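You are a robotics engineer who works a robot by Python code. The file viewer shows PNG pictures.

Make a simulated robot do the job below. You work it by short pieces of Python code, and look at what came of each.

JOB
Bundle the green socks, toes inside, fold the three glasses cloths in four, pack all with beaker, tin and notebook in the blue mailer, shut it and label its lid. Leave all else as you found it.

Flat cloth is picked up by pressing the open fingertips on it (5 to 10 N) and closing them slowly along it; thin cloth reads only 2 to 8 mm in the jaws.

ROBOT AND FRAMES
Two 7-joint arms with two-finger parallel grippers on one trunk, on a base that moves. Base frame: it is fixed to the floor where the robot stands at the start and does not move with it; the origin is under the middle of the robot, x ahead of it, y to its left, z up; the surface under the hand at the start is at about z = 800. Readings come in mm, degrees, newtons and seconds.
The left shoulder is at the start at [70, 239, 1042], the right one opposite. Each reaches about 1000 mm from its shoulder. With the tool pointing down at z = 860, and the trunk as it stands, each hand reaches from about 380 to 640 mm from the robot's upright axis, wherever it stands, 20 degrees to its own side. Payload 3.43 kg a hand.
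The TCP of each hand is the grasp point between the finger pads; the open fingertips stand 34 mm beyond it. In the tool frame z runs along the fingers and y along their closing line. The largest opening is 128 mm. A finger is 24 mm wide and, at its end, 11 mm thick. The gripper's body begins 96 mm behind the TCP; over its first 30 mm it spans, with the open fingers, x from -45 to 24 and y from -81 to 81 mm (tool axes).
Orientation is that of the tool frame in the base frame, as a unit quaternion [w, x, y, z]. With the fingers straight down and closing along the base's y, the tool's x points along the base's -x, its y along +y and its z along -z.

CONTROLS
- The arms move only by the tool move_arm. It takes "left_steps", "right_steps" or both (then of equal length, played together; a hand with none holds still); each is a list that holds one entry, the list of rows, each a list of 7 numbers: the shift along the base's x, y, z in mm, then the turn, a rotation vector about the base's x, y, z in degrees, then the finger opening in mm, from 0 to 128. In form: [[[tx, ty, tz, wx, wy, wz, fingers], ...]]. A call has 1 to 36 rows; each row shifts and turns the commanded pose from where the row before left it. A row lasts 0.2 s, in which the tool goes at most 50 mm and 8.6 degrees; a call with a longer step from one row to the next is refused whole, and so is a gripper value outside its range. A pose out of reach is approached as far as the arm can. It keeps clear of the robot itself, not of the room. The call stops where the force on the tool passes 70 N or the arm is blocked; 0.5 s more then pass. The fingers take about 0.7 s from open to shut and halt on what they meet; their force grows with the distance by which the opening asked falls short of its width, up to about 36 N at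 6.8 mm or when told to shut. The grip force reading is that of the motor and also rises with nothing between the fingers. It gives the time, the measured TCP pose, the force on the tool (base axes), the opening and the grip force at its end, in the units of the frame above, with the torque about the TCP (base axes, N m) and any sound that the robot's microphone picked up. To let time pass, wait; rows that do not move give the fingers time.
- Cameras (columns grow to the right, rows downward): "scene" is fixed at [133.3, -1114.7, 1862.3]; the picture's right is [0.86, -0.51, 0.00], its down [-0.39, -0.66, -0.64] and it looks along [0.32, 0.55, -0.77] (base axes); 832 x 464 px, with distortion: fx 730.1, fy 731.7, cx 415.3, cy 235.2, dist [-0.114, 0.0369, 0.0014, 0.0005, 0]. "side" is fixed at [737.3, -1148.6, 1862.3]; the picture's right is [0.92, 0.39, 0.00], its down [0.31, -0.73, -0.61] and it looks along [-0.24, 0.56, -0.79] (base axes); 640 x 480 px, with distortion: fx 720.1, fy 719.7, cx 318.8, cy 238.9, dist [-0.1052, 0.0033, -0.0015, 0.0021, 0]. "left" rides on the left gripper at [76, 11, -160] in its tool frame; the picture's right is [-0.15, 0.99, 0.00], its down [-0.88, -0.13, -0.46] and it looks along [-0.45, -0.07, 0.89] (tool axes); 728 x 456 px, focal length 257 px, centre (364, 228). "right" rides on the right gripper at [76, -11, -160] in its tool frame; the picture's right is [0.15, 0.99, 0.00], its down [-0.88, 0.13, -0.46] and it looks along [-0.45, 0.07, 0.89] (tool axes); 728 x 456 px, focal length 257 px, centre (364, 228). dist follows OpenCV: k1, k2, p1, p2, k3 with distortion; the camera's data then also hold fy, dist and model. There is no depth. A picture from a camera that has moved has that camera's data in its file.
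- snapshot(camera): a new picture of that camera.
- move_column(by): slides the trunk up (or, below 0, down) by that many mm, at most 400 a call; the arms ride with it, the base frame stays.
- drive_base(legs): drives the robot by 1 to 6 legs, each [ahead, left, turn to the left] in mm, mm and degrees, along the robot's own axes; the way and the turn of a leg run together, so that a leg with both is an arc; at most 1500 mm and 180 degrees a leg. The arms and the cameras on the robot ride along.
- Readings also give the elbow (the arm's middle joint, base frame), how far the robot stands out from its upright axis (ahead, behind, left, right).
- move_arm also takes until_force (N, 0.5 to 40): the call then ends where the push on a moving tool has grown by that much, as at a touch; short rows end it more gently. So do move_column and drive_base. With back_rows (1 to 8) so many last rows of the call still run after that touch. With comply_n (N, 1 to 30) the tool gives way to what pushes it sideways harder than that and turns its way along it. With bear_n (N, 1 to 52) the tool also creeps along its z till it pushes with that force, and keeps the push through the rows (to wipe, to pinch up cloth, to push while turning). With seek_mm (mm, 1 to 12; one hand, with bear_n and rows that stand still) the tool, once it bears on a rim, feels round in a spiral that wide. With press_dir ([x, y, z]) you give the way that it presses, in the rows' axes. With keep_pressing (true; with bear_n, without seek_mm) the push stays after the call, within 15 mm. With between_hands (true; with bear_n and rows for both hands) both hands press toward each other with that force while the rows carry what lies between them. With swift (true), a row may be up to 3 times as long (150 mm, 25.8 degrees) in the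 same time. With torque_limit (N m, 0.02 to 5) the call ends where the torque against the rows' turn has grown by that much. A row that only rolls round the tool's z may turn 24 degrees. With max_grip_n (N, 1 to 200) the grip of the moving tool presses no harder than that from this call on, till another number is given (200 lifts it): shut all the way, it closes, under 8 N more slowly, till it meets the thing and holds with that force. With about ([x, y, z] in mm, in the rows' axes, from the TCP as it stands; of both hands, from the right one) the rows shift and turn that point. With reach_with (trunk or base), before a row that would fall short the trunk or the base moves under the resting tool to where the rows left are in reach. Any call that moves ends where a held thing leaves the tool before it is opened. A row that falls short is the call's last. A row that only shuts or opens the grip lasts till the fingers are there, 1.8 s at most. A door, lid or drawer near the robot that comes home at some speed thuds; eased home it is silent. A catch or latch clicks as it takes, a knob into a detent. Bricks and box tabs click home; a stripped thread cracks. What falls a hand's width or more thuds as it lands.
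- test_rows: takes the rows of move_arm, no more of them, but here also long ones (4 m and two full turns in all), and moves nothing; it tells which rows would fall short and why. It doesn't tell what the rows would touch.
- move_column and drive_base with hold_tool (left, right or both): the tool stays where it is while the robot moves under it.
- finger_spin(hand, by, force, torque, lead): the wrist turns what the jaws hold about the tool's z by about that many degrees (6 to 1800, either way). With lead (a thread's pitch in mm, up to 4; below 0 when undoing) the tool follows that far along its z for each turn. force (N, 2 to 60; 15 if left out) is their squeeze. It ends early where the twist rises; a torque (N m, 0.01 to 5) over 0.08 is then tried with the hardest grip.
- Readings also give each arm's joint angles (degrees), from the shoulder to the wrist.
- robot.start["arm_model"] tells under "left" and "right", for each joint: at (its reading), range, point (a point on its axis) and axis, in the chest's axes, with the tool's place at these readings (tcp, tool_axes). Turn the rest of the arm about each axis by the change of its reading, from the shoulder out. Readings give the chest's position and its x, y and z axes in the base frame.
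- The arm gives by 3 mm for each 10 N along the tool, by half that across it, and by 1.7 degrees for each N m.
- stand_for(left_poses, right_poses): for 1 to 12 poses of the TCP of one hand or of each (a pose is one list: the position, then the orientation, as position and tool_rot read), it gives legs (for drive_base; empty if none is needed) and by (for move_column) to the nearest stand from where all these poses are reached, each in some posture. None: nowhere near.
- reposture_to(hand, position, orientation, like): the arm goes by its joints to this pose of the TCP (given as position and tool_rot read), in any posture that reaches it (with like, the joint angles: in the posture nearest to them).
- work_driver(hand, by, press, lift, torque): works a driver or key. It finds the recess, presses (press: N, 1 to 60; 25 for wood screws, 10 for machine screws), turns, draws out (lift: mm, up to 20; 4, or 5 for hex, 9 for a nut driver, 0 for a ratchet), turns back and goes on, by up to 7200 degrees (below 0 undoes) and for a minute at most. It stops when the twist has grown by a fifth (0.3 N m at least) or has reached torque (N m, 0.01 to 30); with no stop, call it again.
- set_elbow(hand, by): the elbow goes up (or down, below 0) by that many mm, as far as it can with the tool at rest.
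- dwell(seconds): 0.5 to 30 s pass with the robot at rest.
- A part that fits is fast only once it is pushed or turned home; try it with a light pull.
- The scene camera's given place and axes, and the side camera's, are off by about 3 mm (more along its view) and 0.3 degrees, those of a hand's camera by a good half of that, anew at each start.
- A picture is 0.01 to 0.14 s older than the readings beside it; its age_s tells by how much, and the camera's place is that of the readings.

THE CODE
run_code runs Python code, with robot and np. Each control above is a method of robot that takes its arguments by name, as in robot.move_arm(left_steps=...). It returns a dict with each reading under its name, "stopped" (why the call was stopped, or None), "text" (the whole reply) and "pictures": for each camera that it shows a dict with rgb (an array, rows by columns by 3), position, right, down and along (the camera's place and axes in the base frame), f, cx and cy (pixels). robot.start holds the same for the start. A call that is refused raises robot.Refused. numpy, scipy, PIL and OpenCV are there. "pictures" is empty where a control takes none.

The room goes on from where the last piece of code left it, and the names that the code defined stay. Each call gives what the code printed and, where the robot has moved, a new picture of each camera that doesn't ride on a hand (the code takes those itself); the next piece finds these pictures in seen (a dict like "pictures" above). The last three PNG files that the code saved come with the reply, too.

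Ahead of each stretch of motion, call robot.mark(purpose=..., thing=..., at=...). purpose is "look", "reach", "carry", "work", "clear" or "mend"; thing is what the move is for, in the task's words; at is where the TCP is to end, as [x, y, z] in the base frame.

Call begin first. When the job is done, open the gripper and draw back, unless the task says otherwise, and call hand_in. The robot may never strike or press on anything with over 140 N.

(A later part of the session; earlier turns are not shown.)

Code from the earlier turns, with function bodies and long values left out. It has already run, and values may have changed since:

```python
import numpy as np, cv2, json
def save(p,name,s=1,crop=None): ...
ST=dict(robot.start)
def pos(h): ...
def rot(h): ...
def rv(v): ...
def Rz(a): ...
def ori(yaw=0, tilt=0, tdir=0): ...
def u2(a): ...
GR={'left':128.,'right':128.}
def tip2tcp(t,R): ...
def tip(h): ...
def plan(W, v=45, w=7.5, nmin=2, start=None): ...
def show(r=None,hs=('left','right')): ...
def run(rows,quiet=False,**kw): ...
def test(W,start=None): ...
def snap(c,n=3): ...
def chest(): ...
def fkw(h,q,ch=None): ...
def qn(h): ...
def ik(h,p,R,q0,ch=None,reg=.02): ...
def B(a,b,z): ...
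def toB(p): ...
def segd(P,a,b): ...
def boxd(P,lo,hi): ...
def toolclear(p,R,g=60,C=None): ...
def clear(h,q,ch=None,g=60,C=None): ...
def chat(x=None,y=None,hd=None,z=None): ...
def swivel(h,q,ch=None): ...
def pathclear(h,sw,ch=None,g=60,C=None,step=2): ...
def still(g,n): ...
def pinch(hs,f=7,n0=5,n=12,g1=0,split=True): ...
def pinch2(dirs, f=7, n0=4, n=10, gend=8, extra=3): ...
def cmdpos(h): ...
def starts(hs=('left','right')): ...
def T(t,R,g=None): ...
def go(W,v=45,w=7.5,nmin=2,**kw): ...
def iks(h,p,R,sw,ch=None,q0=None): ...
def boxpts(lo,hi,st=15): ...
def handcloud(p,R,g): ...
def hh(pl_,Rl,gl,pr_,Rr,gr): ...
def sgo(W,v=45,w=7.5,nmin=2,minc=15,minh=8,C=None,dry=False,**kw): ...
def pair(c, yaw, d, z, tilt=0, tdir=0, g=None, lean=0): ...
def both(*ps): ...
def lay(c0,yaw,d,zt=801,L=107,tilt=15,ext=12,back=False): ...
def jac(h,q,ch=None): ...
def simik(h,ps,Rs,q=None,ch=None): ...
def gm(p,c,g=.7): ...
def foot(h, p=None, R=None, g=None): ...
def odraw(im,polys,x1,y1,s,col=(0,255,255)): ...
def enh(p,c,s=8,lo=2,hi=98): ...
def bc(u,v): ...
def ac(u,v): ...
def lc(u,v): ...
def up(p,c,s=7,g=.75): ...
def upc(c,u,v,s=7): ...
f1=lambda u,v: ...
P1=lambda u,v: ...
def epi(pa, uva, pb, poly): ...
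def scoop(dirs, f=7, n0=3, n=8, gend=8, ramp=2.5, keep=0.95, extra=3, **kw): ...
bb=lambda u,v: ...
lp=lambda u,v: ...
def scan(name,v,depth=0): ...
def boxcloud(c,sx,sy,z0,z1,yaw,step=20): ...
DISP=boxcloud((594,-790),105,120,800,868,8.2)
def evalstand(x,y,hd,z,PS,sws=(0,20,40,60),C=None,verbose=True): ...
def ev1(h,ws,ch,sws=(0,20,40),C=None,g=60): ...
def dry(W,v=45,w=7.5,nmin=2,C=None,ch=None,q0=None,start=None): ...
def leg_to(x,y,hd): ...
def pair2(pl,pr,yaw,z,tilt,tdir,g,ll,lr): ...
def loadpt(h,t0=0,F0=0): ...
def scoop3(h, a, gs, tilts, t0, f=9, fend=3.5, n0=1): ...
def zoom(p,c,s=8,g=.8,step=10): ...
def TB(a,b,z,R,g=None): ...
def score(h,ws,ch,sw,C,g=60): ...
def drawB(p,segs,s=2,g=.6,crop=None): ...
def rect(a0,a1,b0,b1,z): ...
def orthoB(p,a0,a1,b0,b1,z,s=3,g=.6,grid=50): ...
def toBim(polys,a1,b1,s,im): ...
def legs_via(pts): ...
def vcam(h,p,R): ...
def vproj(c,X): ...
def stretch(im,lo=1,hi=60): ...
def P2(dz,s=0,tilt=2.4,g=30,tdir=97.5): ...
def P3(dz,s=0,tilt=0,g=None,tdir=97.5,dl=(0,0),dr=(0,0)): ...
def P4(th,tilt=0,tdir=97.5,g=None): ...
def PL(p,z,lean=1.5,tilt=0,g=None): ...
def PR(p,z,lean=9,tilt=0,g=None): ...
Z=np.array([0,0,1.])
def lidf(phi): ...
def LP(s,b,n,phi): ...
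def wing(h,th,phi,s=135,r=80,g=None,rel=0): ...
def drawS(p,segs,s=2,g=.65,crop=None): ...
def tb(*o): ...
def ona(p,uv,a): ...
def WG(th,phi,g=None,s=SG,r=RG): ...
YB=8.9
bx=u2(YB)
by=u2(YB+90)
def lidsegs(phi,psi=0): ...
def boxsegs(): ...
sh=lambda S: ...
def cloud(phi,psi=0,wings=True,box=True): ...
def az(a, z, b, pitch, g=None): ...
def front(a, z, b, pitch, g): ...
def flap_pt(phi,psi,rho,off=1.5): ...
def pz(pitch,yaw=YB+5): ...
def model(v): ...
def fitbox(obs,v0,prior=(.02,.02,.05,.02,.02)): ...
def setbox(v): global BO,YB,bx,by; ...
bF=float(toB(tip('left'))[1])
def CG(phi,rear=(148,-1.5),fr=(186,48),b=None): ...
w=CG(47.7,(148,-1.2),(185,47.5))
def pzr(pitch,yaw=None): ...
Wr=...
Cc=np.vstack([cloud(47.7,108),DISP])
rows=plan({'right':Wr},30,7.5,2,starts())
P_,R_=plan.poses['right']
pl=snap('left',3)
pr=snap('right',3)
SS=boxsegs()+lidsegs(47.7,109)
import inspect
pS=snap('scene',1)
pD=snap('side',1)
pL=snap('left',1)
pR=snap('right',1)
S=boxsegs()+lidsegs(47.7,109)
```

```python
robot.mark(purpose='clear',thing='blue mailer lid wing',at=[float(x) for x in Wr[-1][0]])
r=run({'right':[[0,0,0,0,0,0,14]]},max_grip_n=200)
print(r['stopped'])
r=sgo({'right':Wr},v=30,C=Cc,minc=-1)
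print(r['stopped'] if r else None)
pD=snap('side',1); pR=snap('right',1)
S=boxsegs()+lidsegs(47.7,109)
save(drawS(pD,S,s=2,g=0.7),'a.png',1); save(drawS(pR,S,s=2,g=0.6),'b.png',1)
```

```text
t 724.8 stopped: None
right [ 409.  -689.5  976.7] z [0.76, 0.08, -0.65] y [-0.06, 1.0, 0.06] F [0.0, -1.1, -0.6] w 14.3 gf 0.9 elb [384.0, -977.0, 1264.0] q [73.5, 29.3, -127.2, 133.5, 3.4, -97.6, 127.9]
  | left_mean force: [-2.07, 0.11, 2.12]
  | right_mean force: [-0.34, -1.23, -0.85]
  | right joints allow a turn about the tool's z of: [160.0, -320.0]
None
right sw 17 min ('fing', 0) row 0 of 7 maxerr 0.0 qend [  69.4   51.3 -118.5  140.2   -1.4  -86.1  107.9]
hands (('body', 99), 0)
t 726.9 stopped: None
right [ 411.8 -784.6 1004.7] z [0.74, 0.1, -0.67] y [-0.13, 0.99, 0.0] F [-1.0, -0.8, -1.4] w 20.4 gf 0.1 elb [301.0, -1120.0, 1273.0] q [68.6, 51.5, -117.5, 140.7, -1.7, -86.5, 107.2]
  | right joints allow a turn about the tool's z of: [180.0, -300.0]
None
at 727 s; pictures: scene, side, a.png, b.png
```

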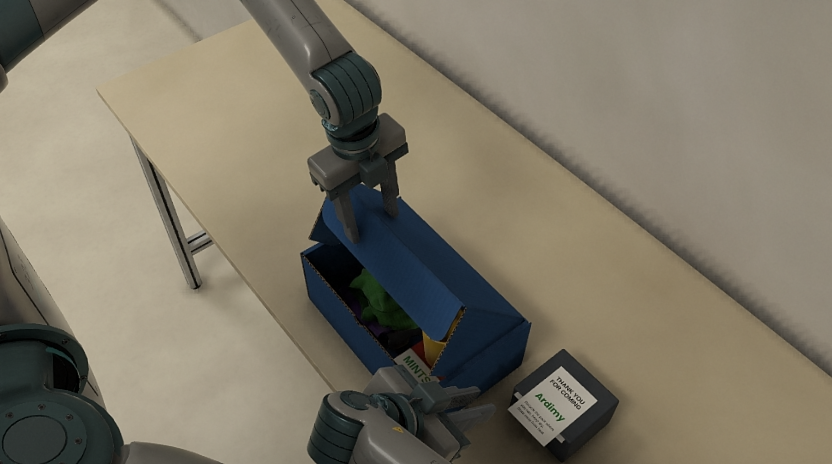

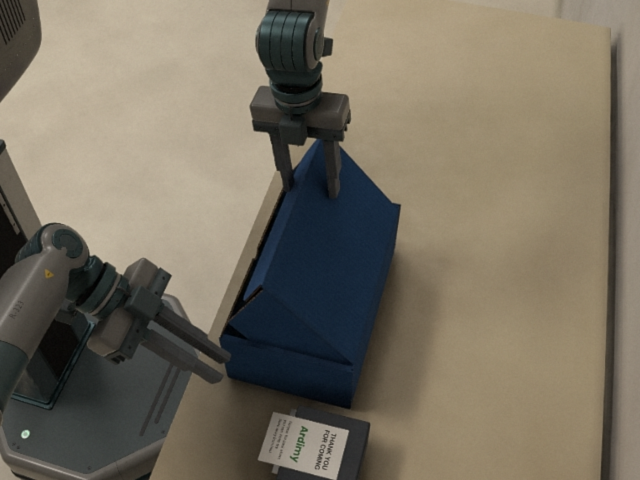

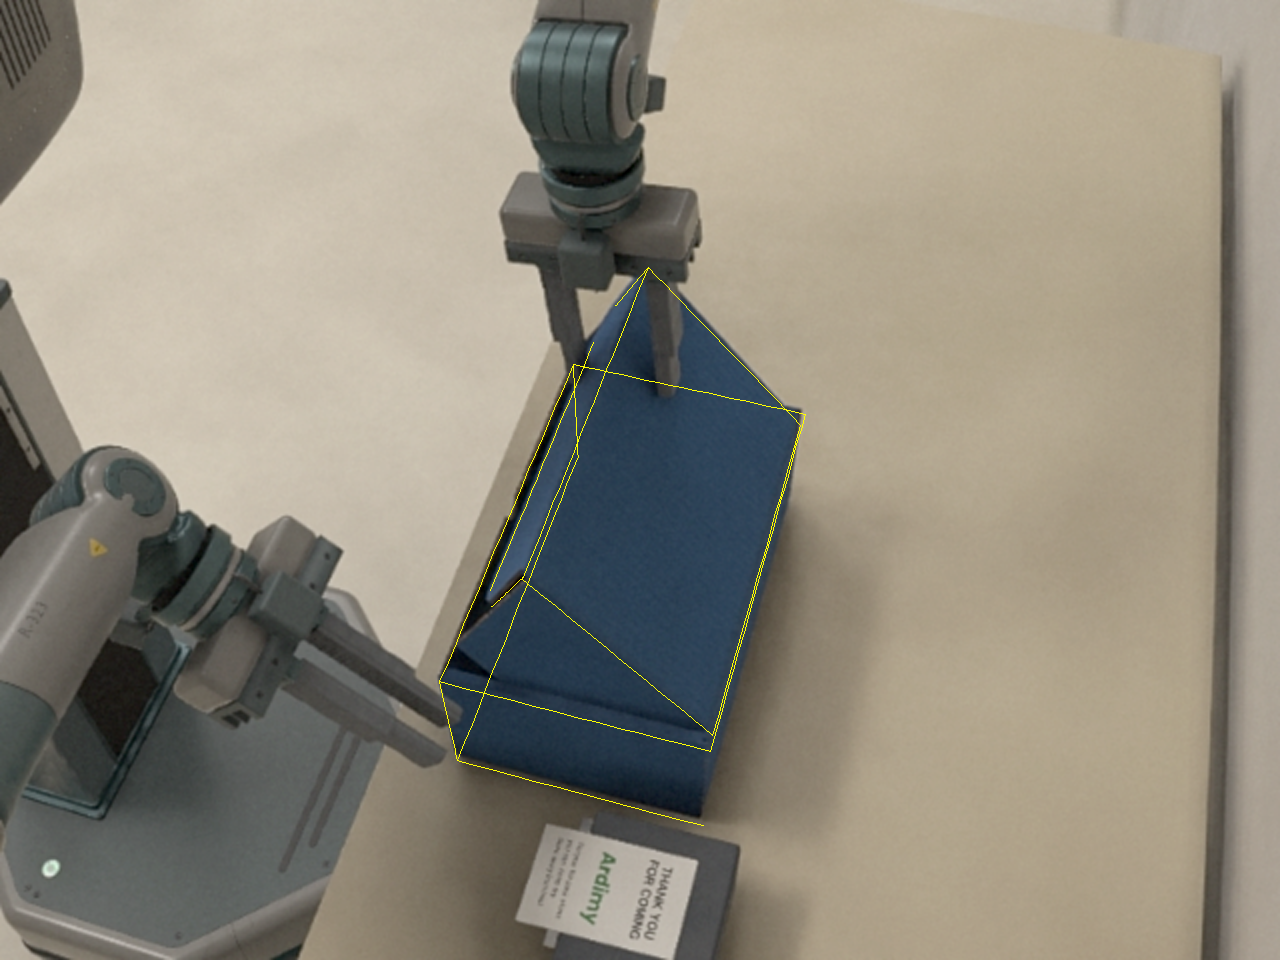

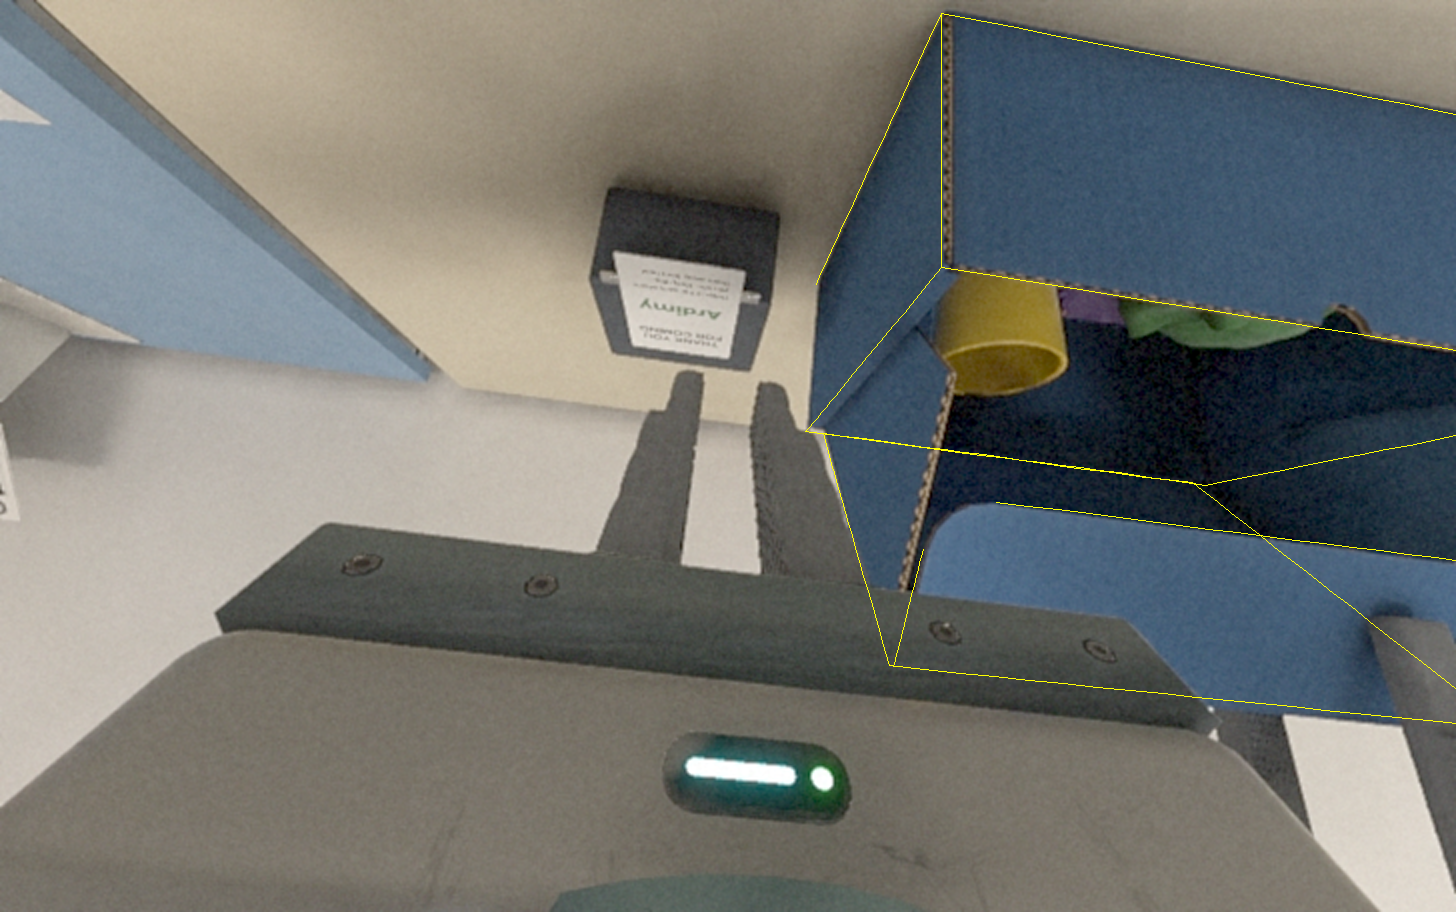

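```python
rear=(148,-1.2); fr=(185,47.5)
for ph in [47.7,42,36,30,25,20,18]:
    w=CG(ph,rear,fr)
    print(ph,toB(w[0]),w[1][:,2].round(2),round(w[2],1))
print(toB(pos('left')),rot('left')[:,2].round(2))
W={'left':[CG(ph,rear,fr) for ph in [42,36,30]]}
dry(W,C=DISP,v=18)
dry({'left':[CG(ph,rear,fr) for ph in [42,36,30,25,20,18]]},C=DISP,v=18)
```

```text
47.7 [-132.2   64.4  270.4] [ 0.1  0.  -1. ] 61.2
42 [-145.6   64.4  256.6] [ 0.2  0.  -1. ] 61.2
36 [-158.1   64.4  240.7] [ 0.3  0.  -1. ] 61.2
30 [-168.9   64.4  223.6] [ 0.4  0.1 -0.9] 61.2
25 [-176.5   64.4  208.5] [ 0.5  0.1 -0.9] 61.2
20 [-182.8   64.4  192.8] [ 0.5  0.1 -0.8] 61.2
18 [-184.9   64.4  186.4] [ 0.6  0.1 -0.8] 61.2
[-132.5   64.6  272.2] [ 0.1  0.  -1. ]
left N 5 min (('fing', 299), 5) sw 23->25 qend [  95.   18. -123.  125.   52.  -71.   27.] margin [ 70.  41.  24.  19.  79.  44. 145.]
left N 7 min (('fing', 291), 7) sw 23->24 qend [  88.   15. -128.  128.   32.  -83.   40.] margin [ 70.  38.  19.  16.  79.  32. 132.]
at 727 s; pictures: none, as the robot has not moved
```

```python
W={'left':[CG(ph,rear,fr) for ph in [43,38,34,30]]}
robot.mark(purpose='work',thing='blue mailer lid',at=[float(x) for x in W['left'][-1][0]])
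r=go(W,v=12,w=3)
print(r['stopped'])
print(toB(pos('left')),rot('left')[:,2].round(2))
pD=snap('side',1); pR=snap('right',1); pL=snap('left',1)
S=boxsegs()+lidsegs(30,109)
save(drawS(pD,S,s=2,g=0.7),'a.png',1); save(drawS(pR,S,s=2,g=0.6),'b.png',1); save(drawS(pL,S,s=2,g=0.6),'c.png',1)
```

```text
t 728.6 stopped: None
left [ 399.8 -484.2 1025.2] z [0.39, 0.05, -0.92] y [0.91, 0.12, 0.39] F [-1.6, 1.4, 4.6] w 60.9 gf 3.8 elb [329.0, -202.0, 1411.0] q [95.4, 18.5, -122.9, 125.0, 52.1, -70.8, 27.9]
  | left joints allow a turn about the tool's z of: [220.0, -190.0]
None
[-169.1   64.5  225.2] [ 0.4  0.1 -0.9]
at 729 s; pictures: scene, side, a.png, b.png, c.png
```

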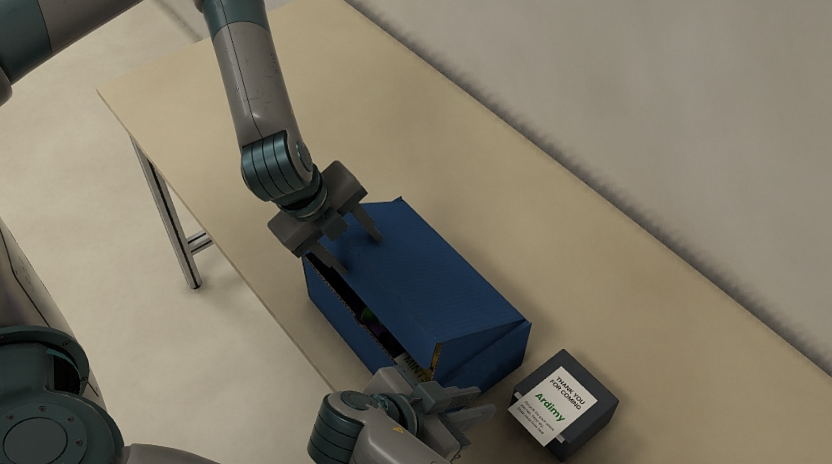

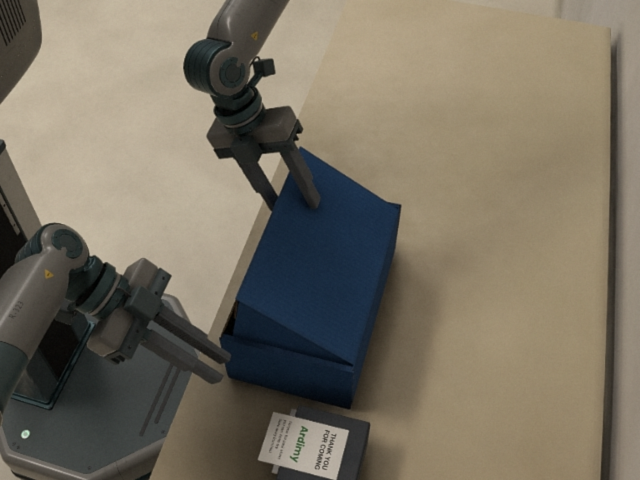

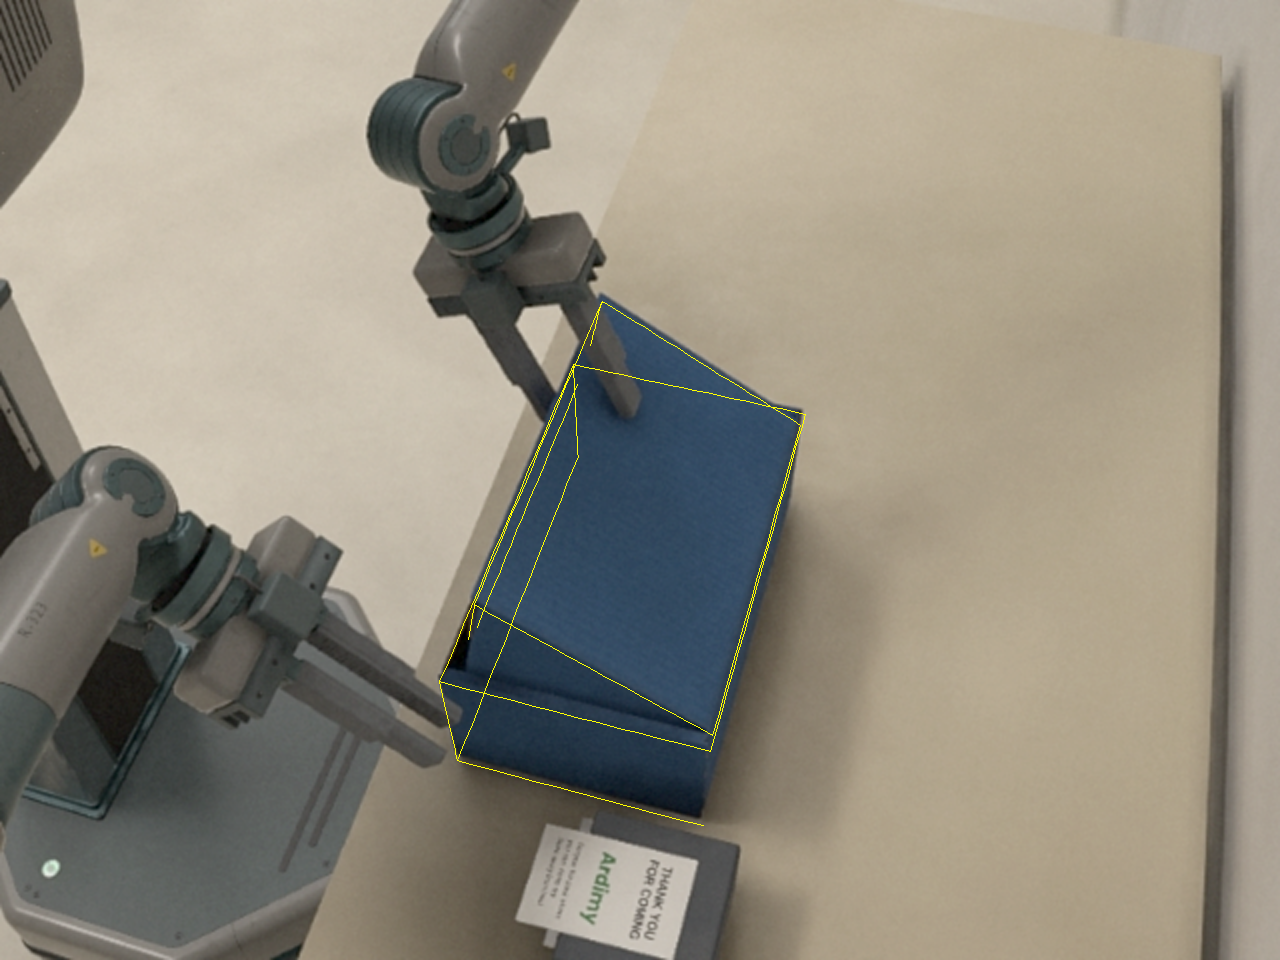

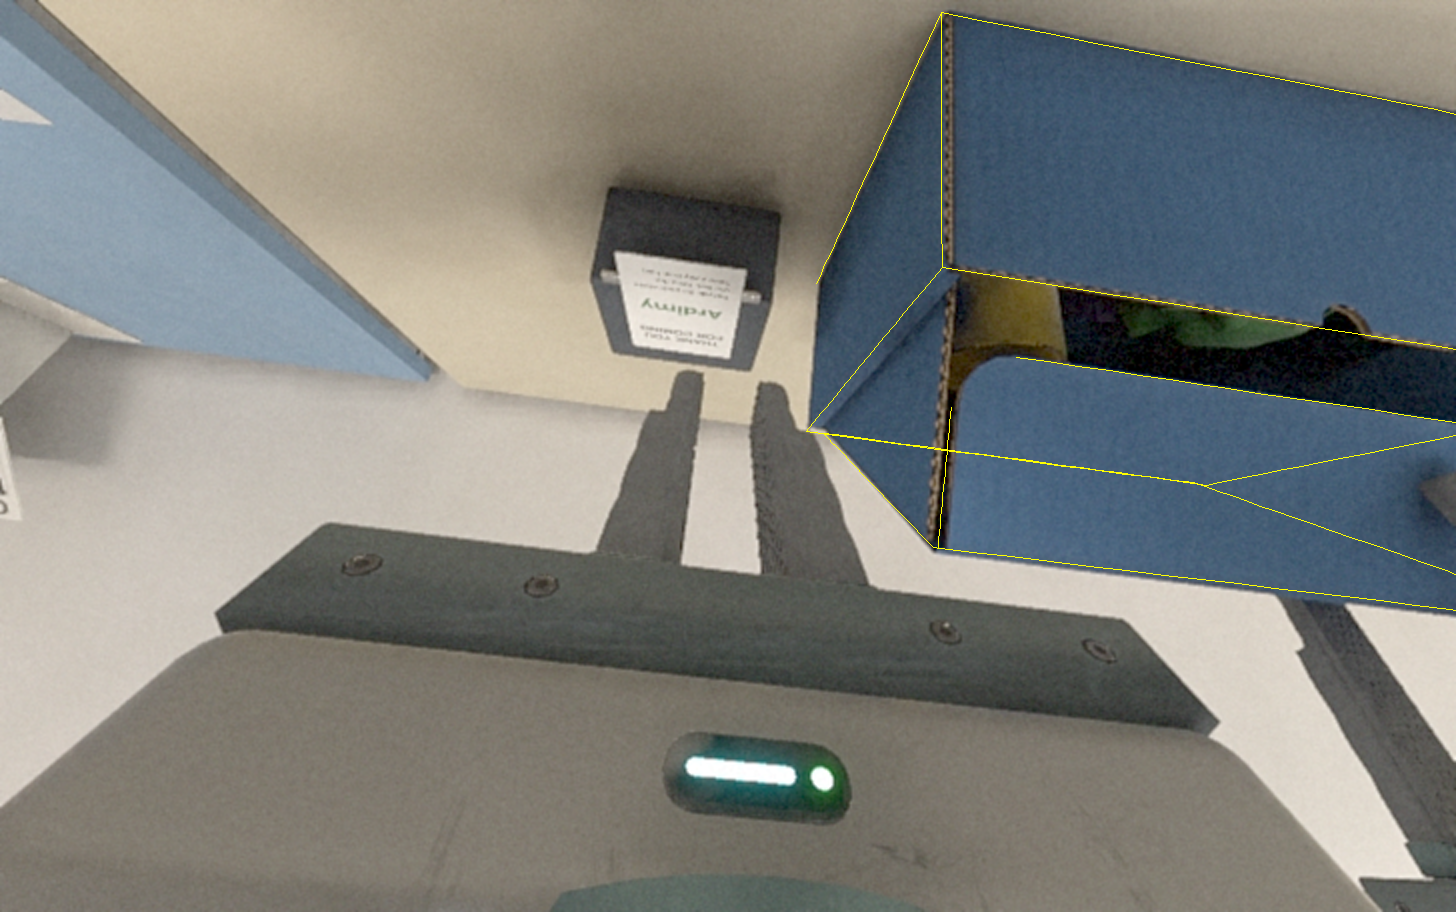

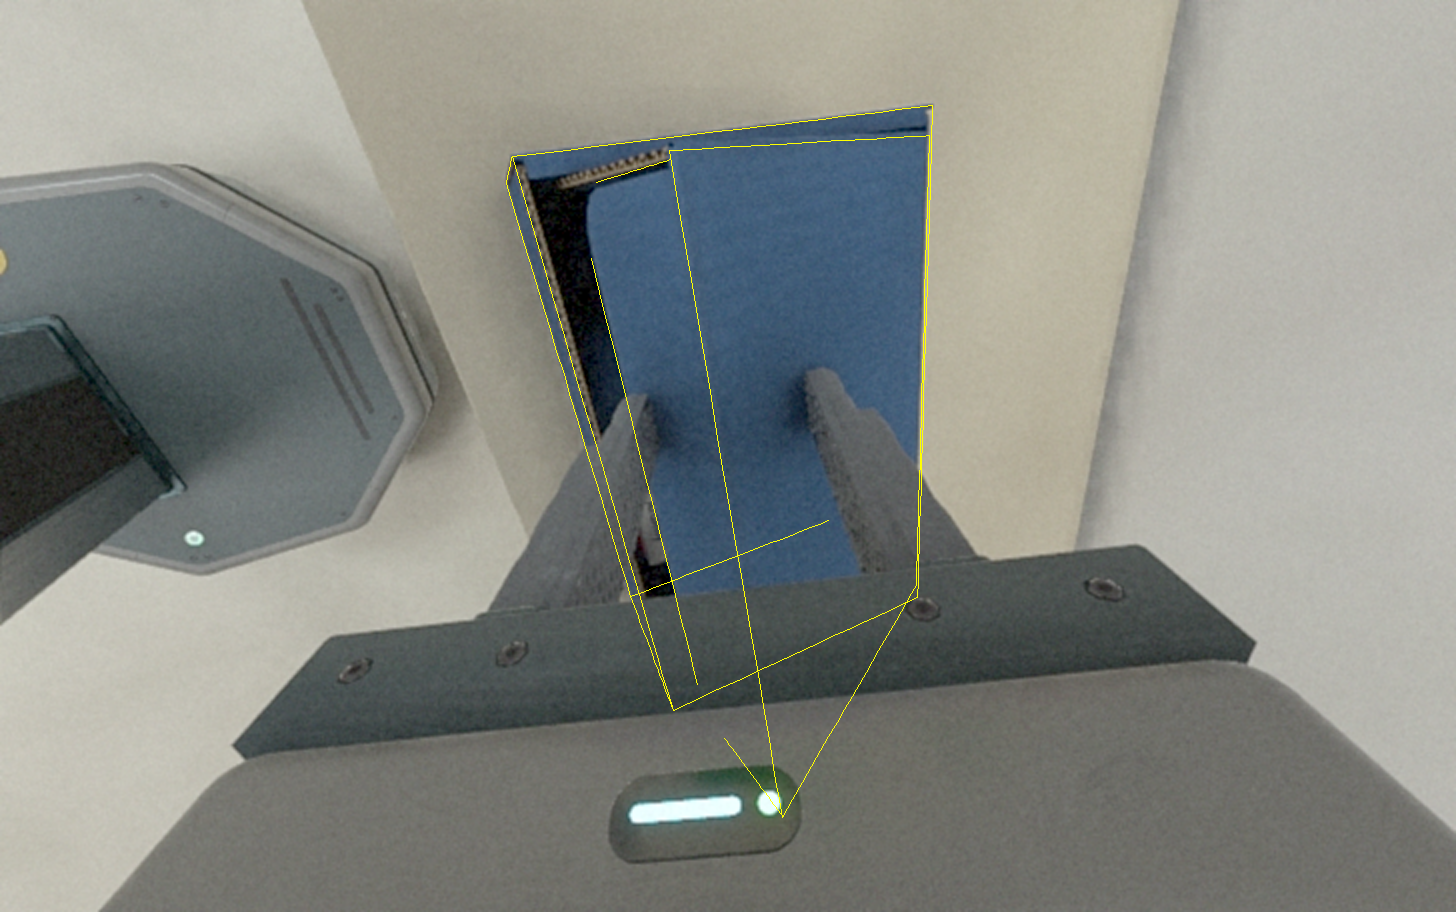

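```python
W={'left':[CG(ph,rear,fr) for ph in [26,22,18.5]]}
robot.mark(purpose='work',thing='blue mailer lid',at=[float(x) for x in W['left'][-1][0]])
r=go(W,v=10,w=3)
print(r['stopped'])
print(toB(pos('left')),rot('left')[:,2].round(2))
pD=snap('side',1); pR=snap('right',1); pL=snap('left',1)
S=boxsegs()+lidsegs(18.8,109)
save(drawS(pD,S,s=2,g=0.7),'a.png',1); save(drawS(pR,S,s=2,g=0.6),'b.png',1); save(drawS(pL,S,s=2,g=0.6),'c.png',1)
```

```text
t 730.2 stopped: None
left [ 384.3 -486.1  988.9] z [0.56, 0.07, -0.83] y [0.82, 0.1, 0.56] F [0.9, 0.2, 2.3] w 60.9 gf 3.7 elb [336.0, -222.0, 1354.0] q [87.8, 15.4, -127.5, 128.6, 32.8, -82.8, 39.3]
  | left joints allow a turn about the tool's z of: [230.0, -240.0]
None
[-184.8   64.5  188.9] [ 0.6  0.1 -0.8]
at 730 s; pictures: scene, side, a.png, b.png, c.png
```

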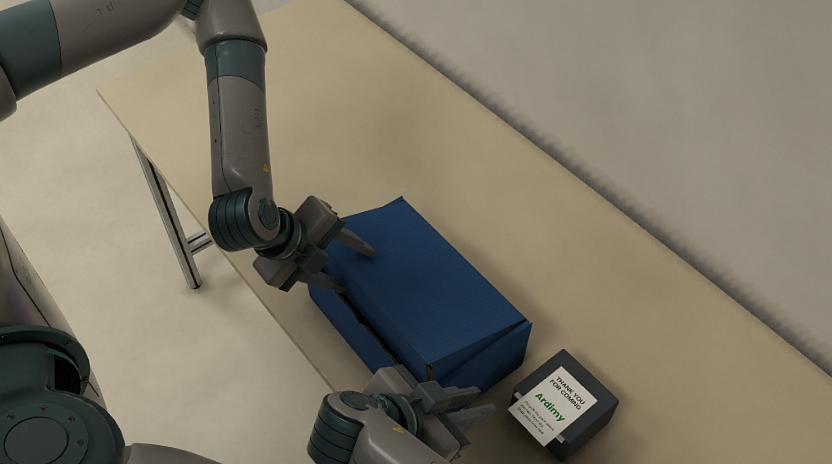

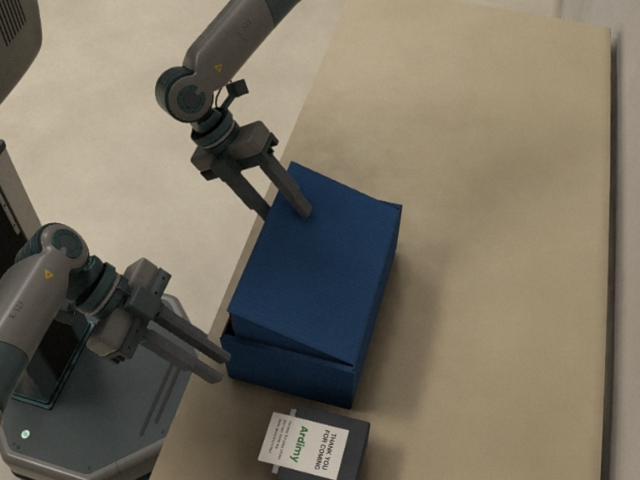

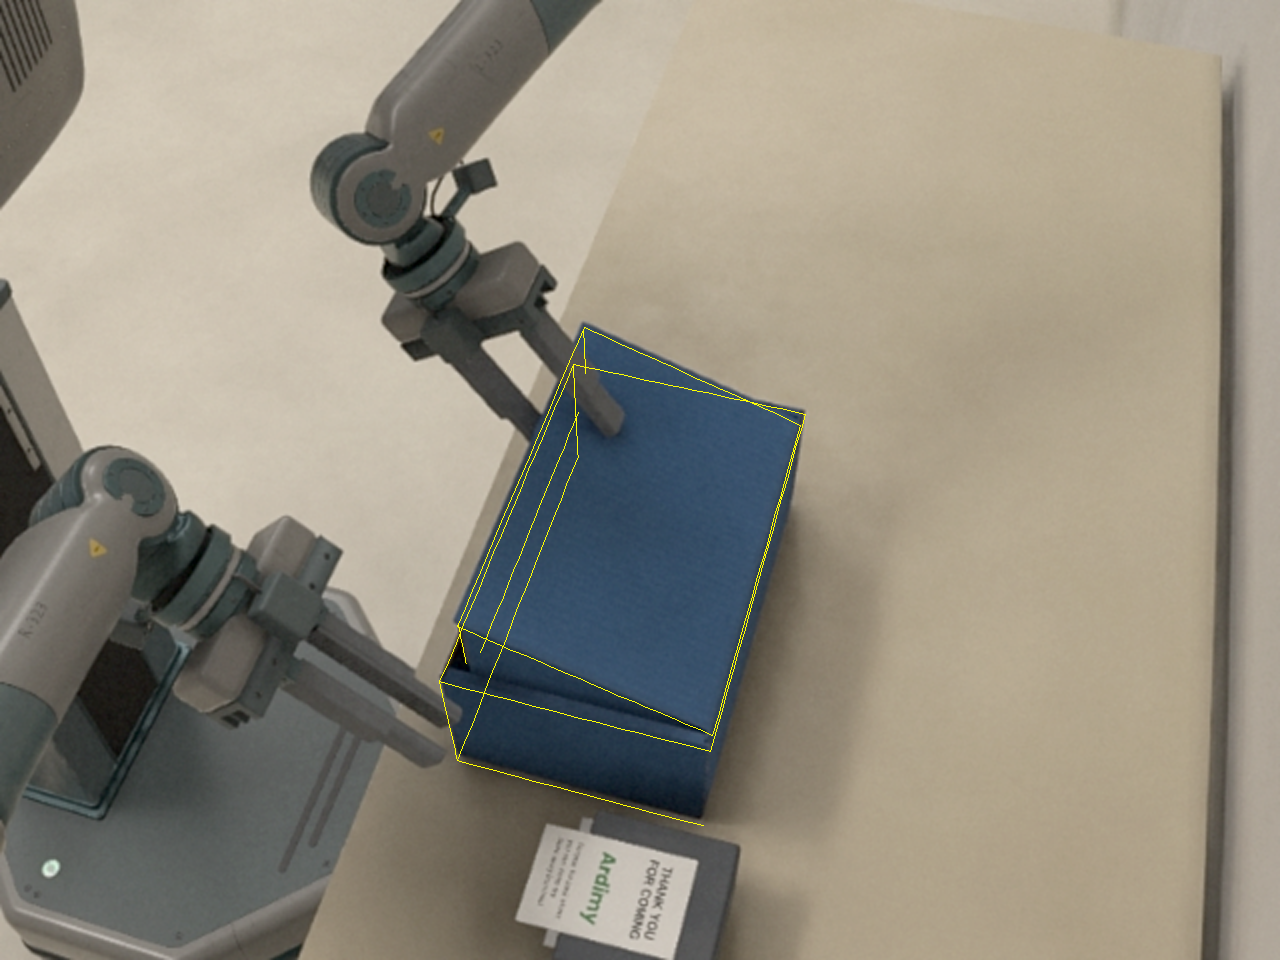

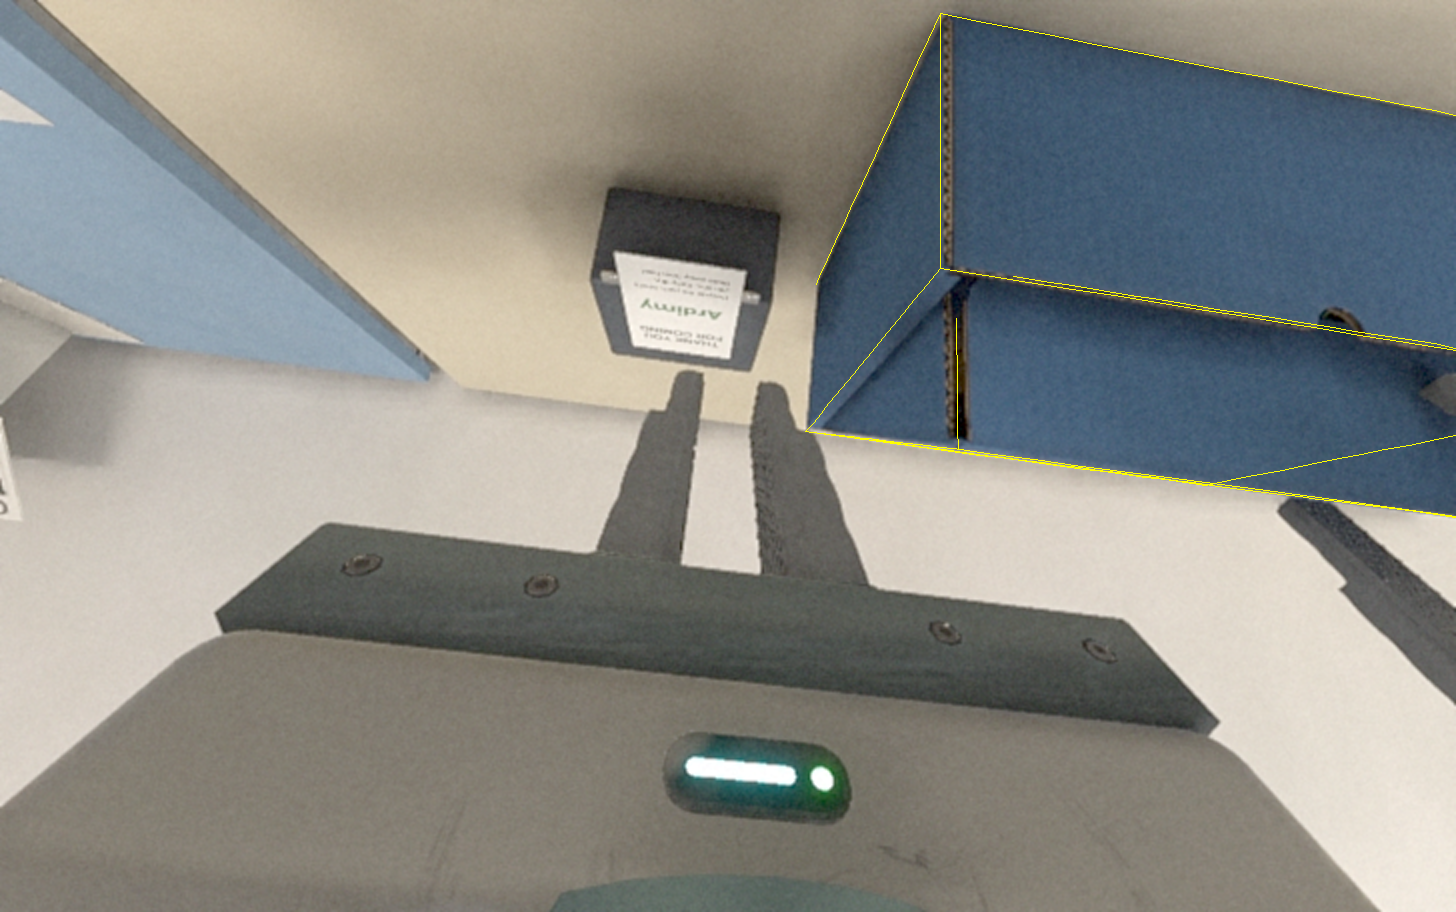

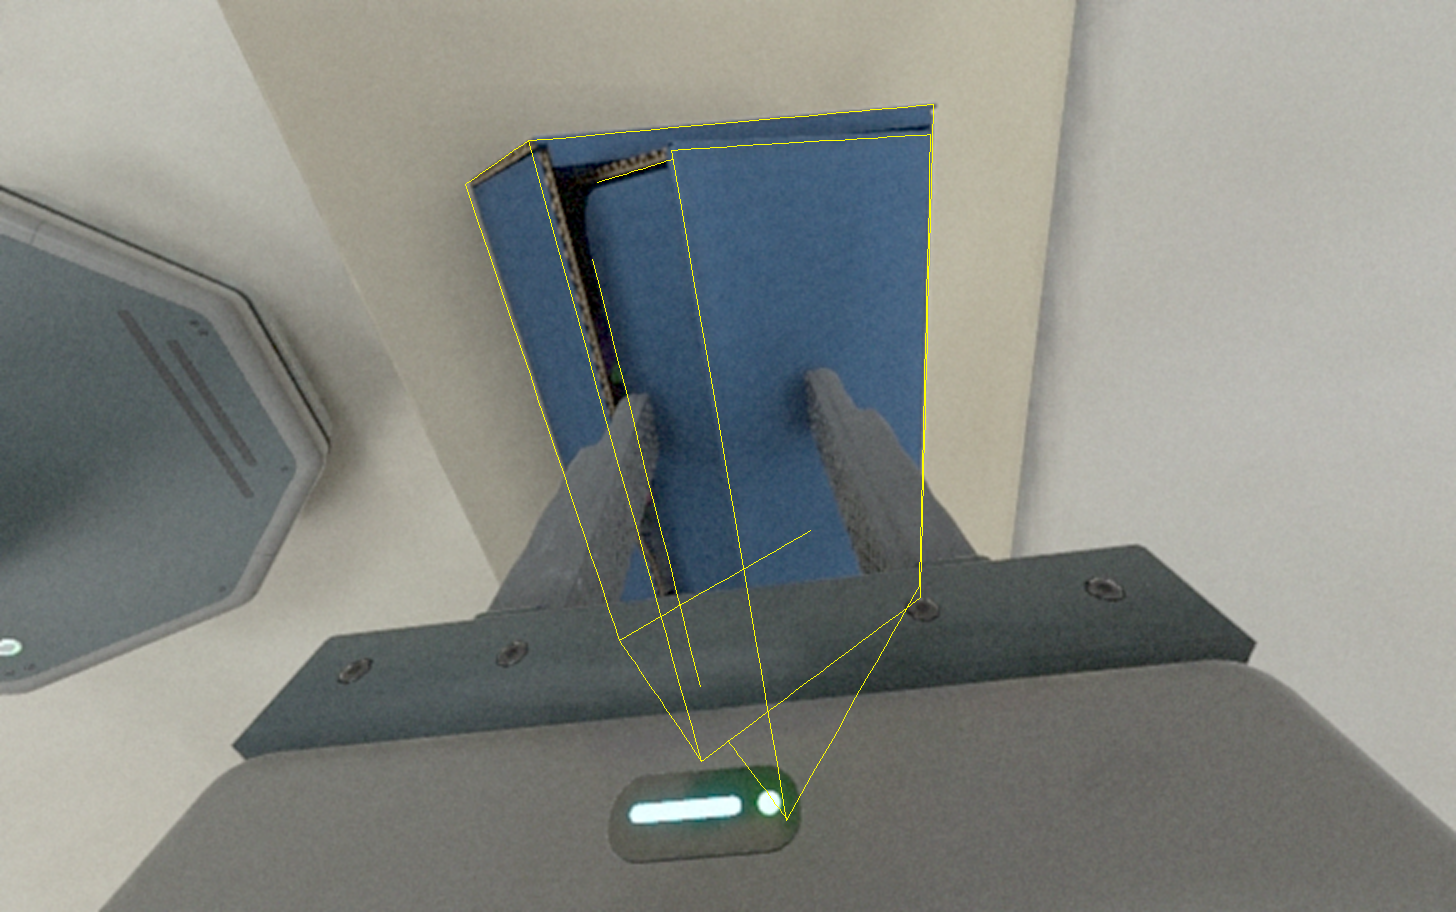

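```python
def RTH(th):
    t=np.radians(th)
    z=np.sin(t)*bx-np.cos(t)*Z
    y=np.cos(t)*bx+np.sin(t)*Z
    return np.column_stack([np.cross(y,z),y,z])
def RW(phi,th,g,s=148,n=-1.2,b=None):
    b=bF if b is None else b
    R=RTH(th)
    return T(LP(s,b,n,phi)-R[:,1]*g/2,R,g)
print(bx,by, RTH(34.2).round(2), rot('left').round(2))
print(toB(RW(18.5,34.2,61.2)[0]),toB(CG(18.5,rear,fr)[0]))
W={'left':[RW(17.5,22,61.2),RW(15,10,68),RW(10,2,78),RW(3.0,0,80)]}
for w in W['left']: print(toB(w[0]).round(1))
dry(W,C=DISP,v=14,w=5)
```

```text
[1.  0.1 0. ] [-0.1  1.   0. ] [[-0.1  0.8  0.6]
 [ 1.   0.1  0.1]
 [ 0.   0.6 -0.8]] [[-0.1  0.8  0.6]
 [ 1.   0.1  0.1]
 [ 0.   0.6 -0.8]]
[-184.4   64.4  188. ] [-184.4   64.4  188. ]
[-181.9   64.4  194.7]
[-182.    64.4  196. ]
[-185.7   64.4  188.5]
[-187.7   64.4  171.9]
left N 9 min (('fing', 276), 9) sw 24->24 qend [  92.   19. -122.  111.   79.  -60.    4.] margin [ 76.  38.  20.  15.  85.  32. 133.]
at 730 s; pictures: none, as the robot has not moved
```

```python
robot.mark(purpose='work',thing='blue mailer lid',at=[float(x) for x in W['left'][-1][0]])
r=go(W,v=14,w=5)
print(r['stopped'])
print(toB(pos('left')),rot('left')[:,2].round(2))
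pD=snap('side',1); pR=snap('right',1); pL=snap('left',1)
S=boxsegs()+lidsegs(3.3,92)
save(drawS(pD,S,s=2,g=0.7),'a.png',1); save(drawS(pR,S,s=2,g=0.6),'b.png',1); save(drawS(pL,S,s=2,g=0.6),'c.png',1)
```

```text
t 732.4 stopped: None
left [ 382.2 -486.2  972.3] z [-0.0, -0.0, -1.0] y [0.99, 0.12, -0.0] F [1.1, 0.0, 2.5] w 78.5 gf 0.6 elb [330.0, -202.0, 1389.0] q [92.1, 18.5, -123.2, 110.7, 79.2, -58.7, 3.9]
  | left joints allow a turn about the tool's z of: [170.0, -170.0]
None
[-186.9   64.7  172.3] [-0. -0. -1.]
at 732 s; pictures: scene, side, a.png, b.png, c.png
```

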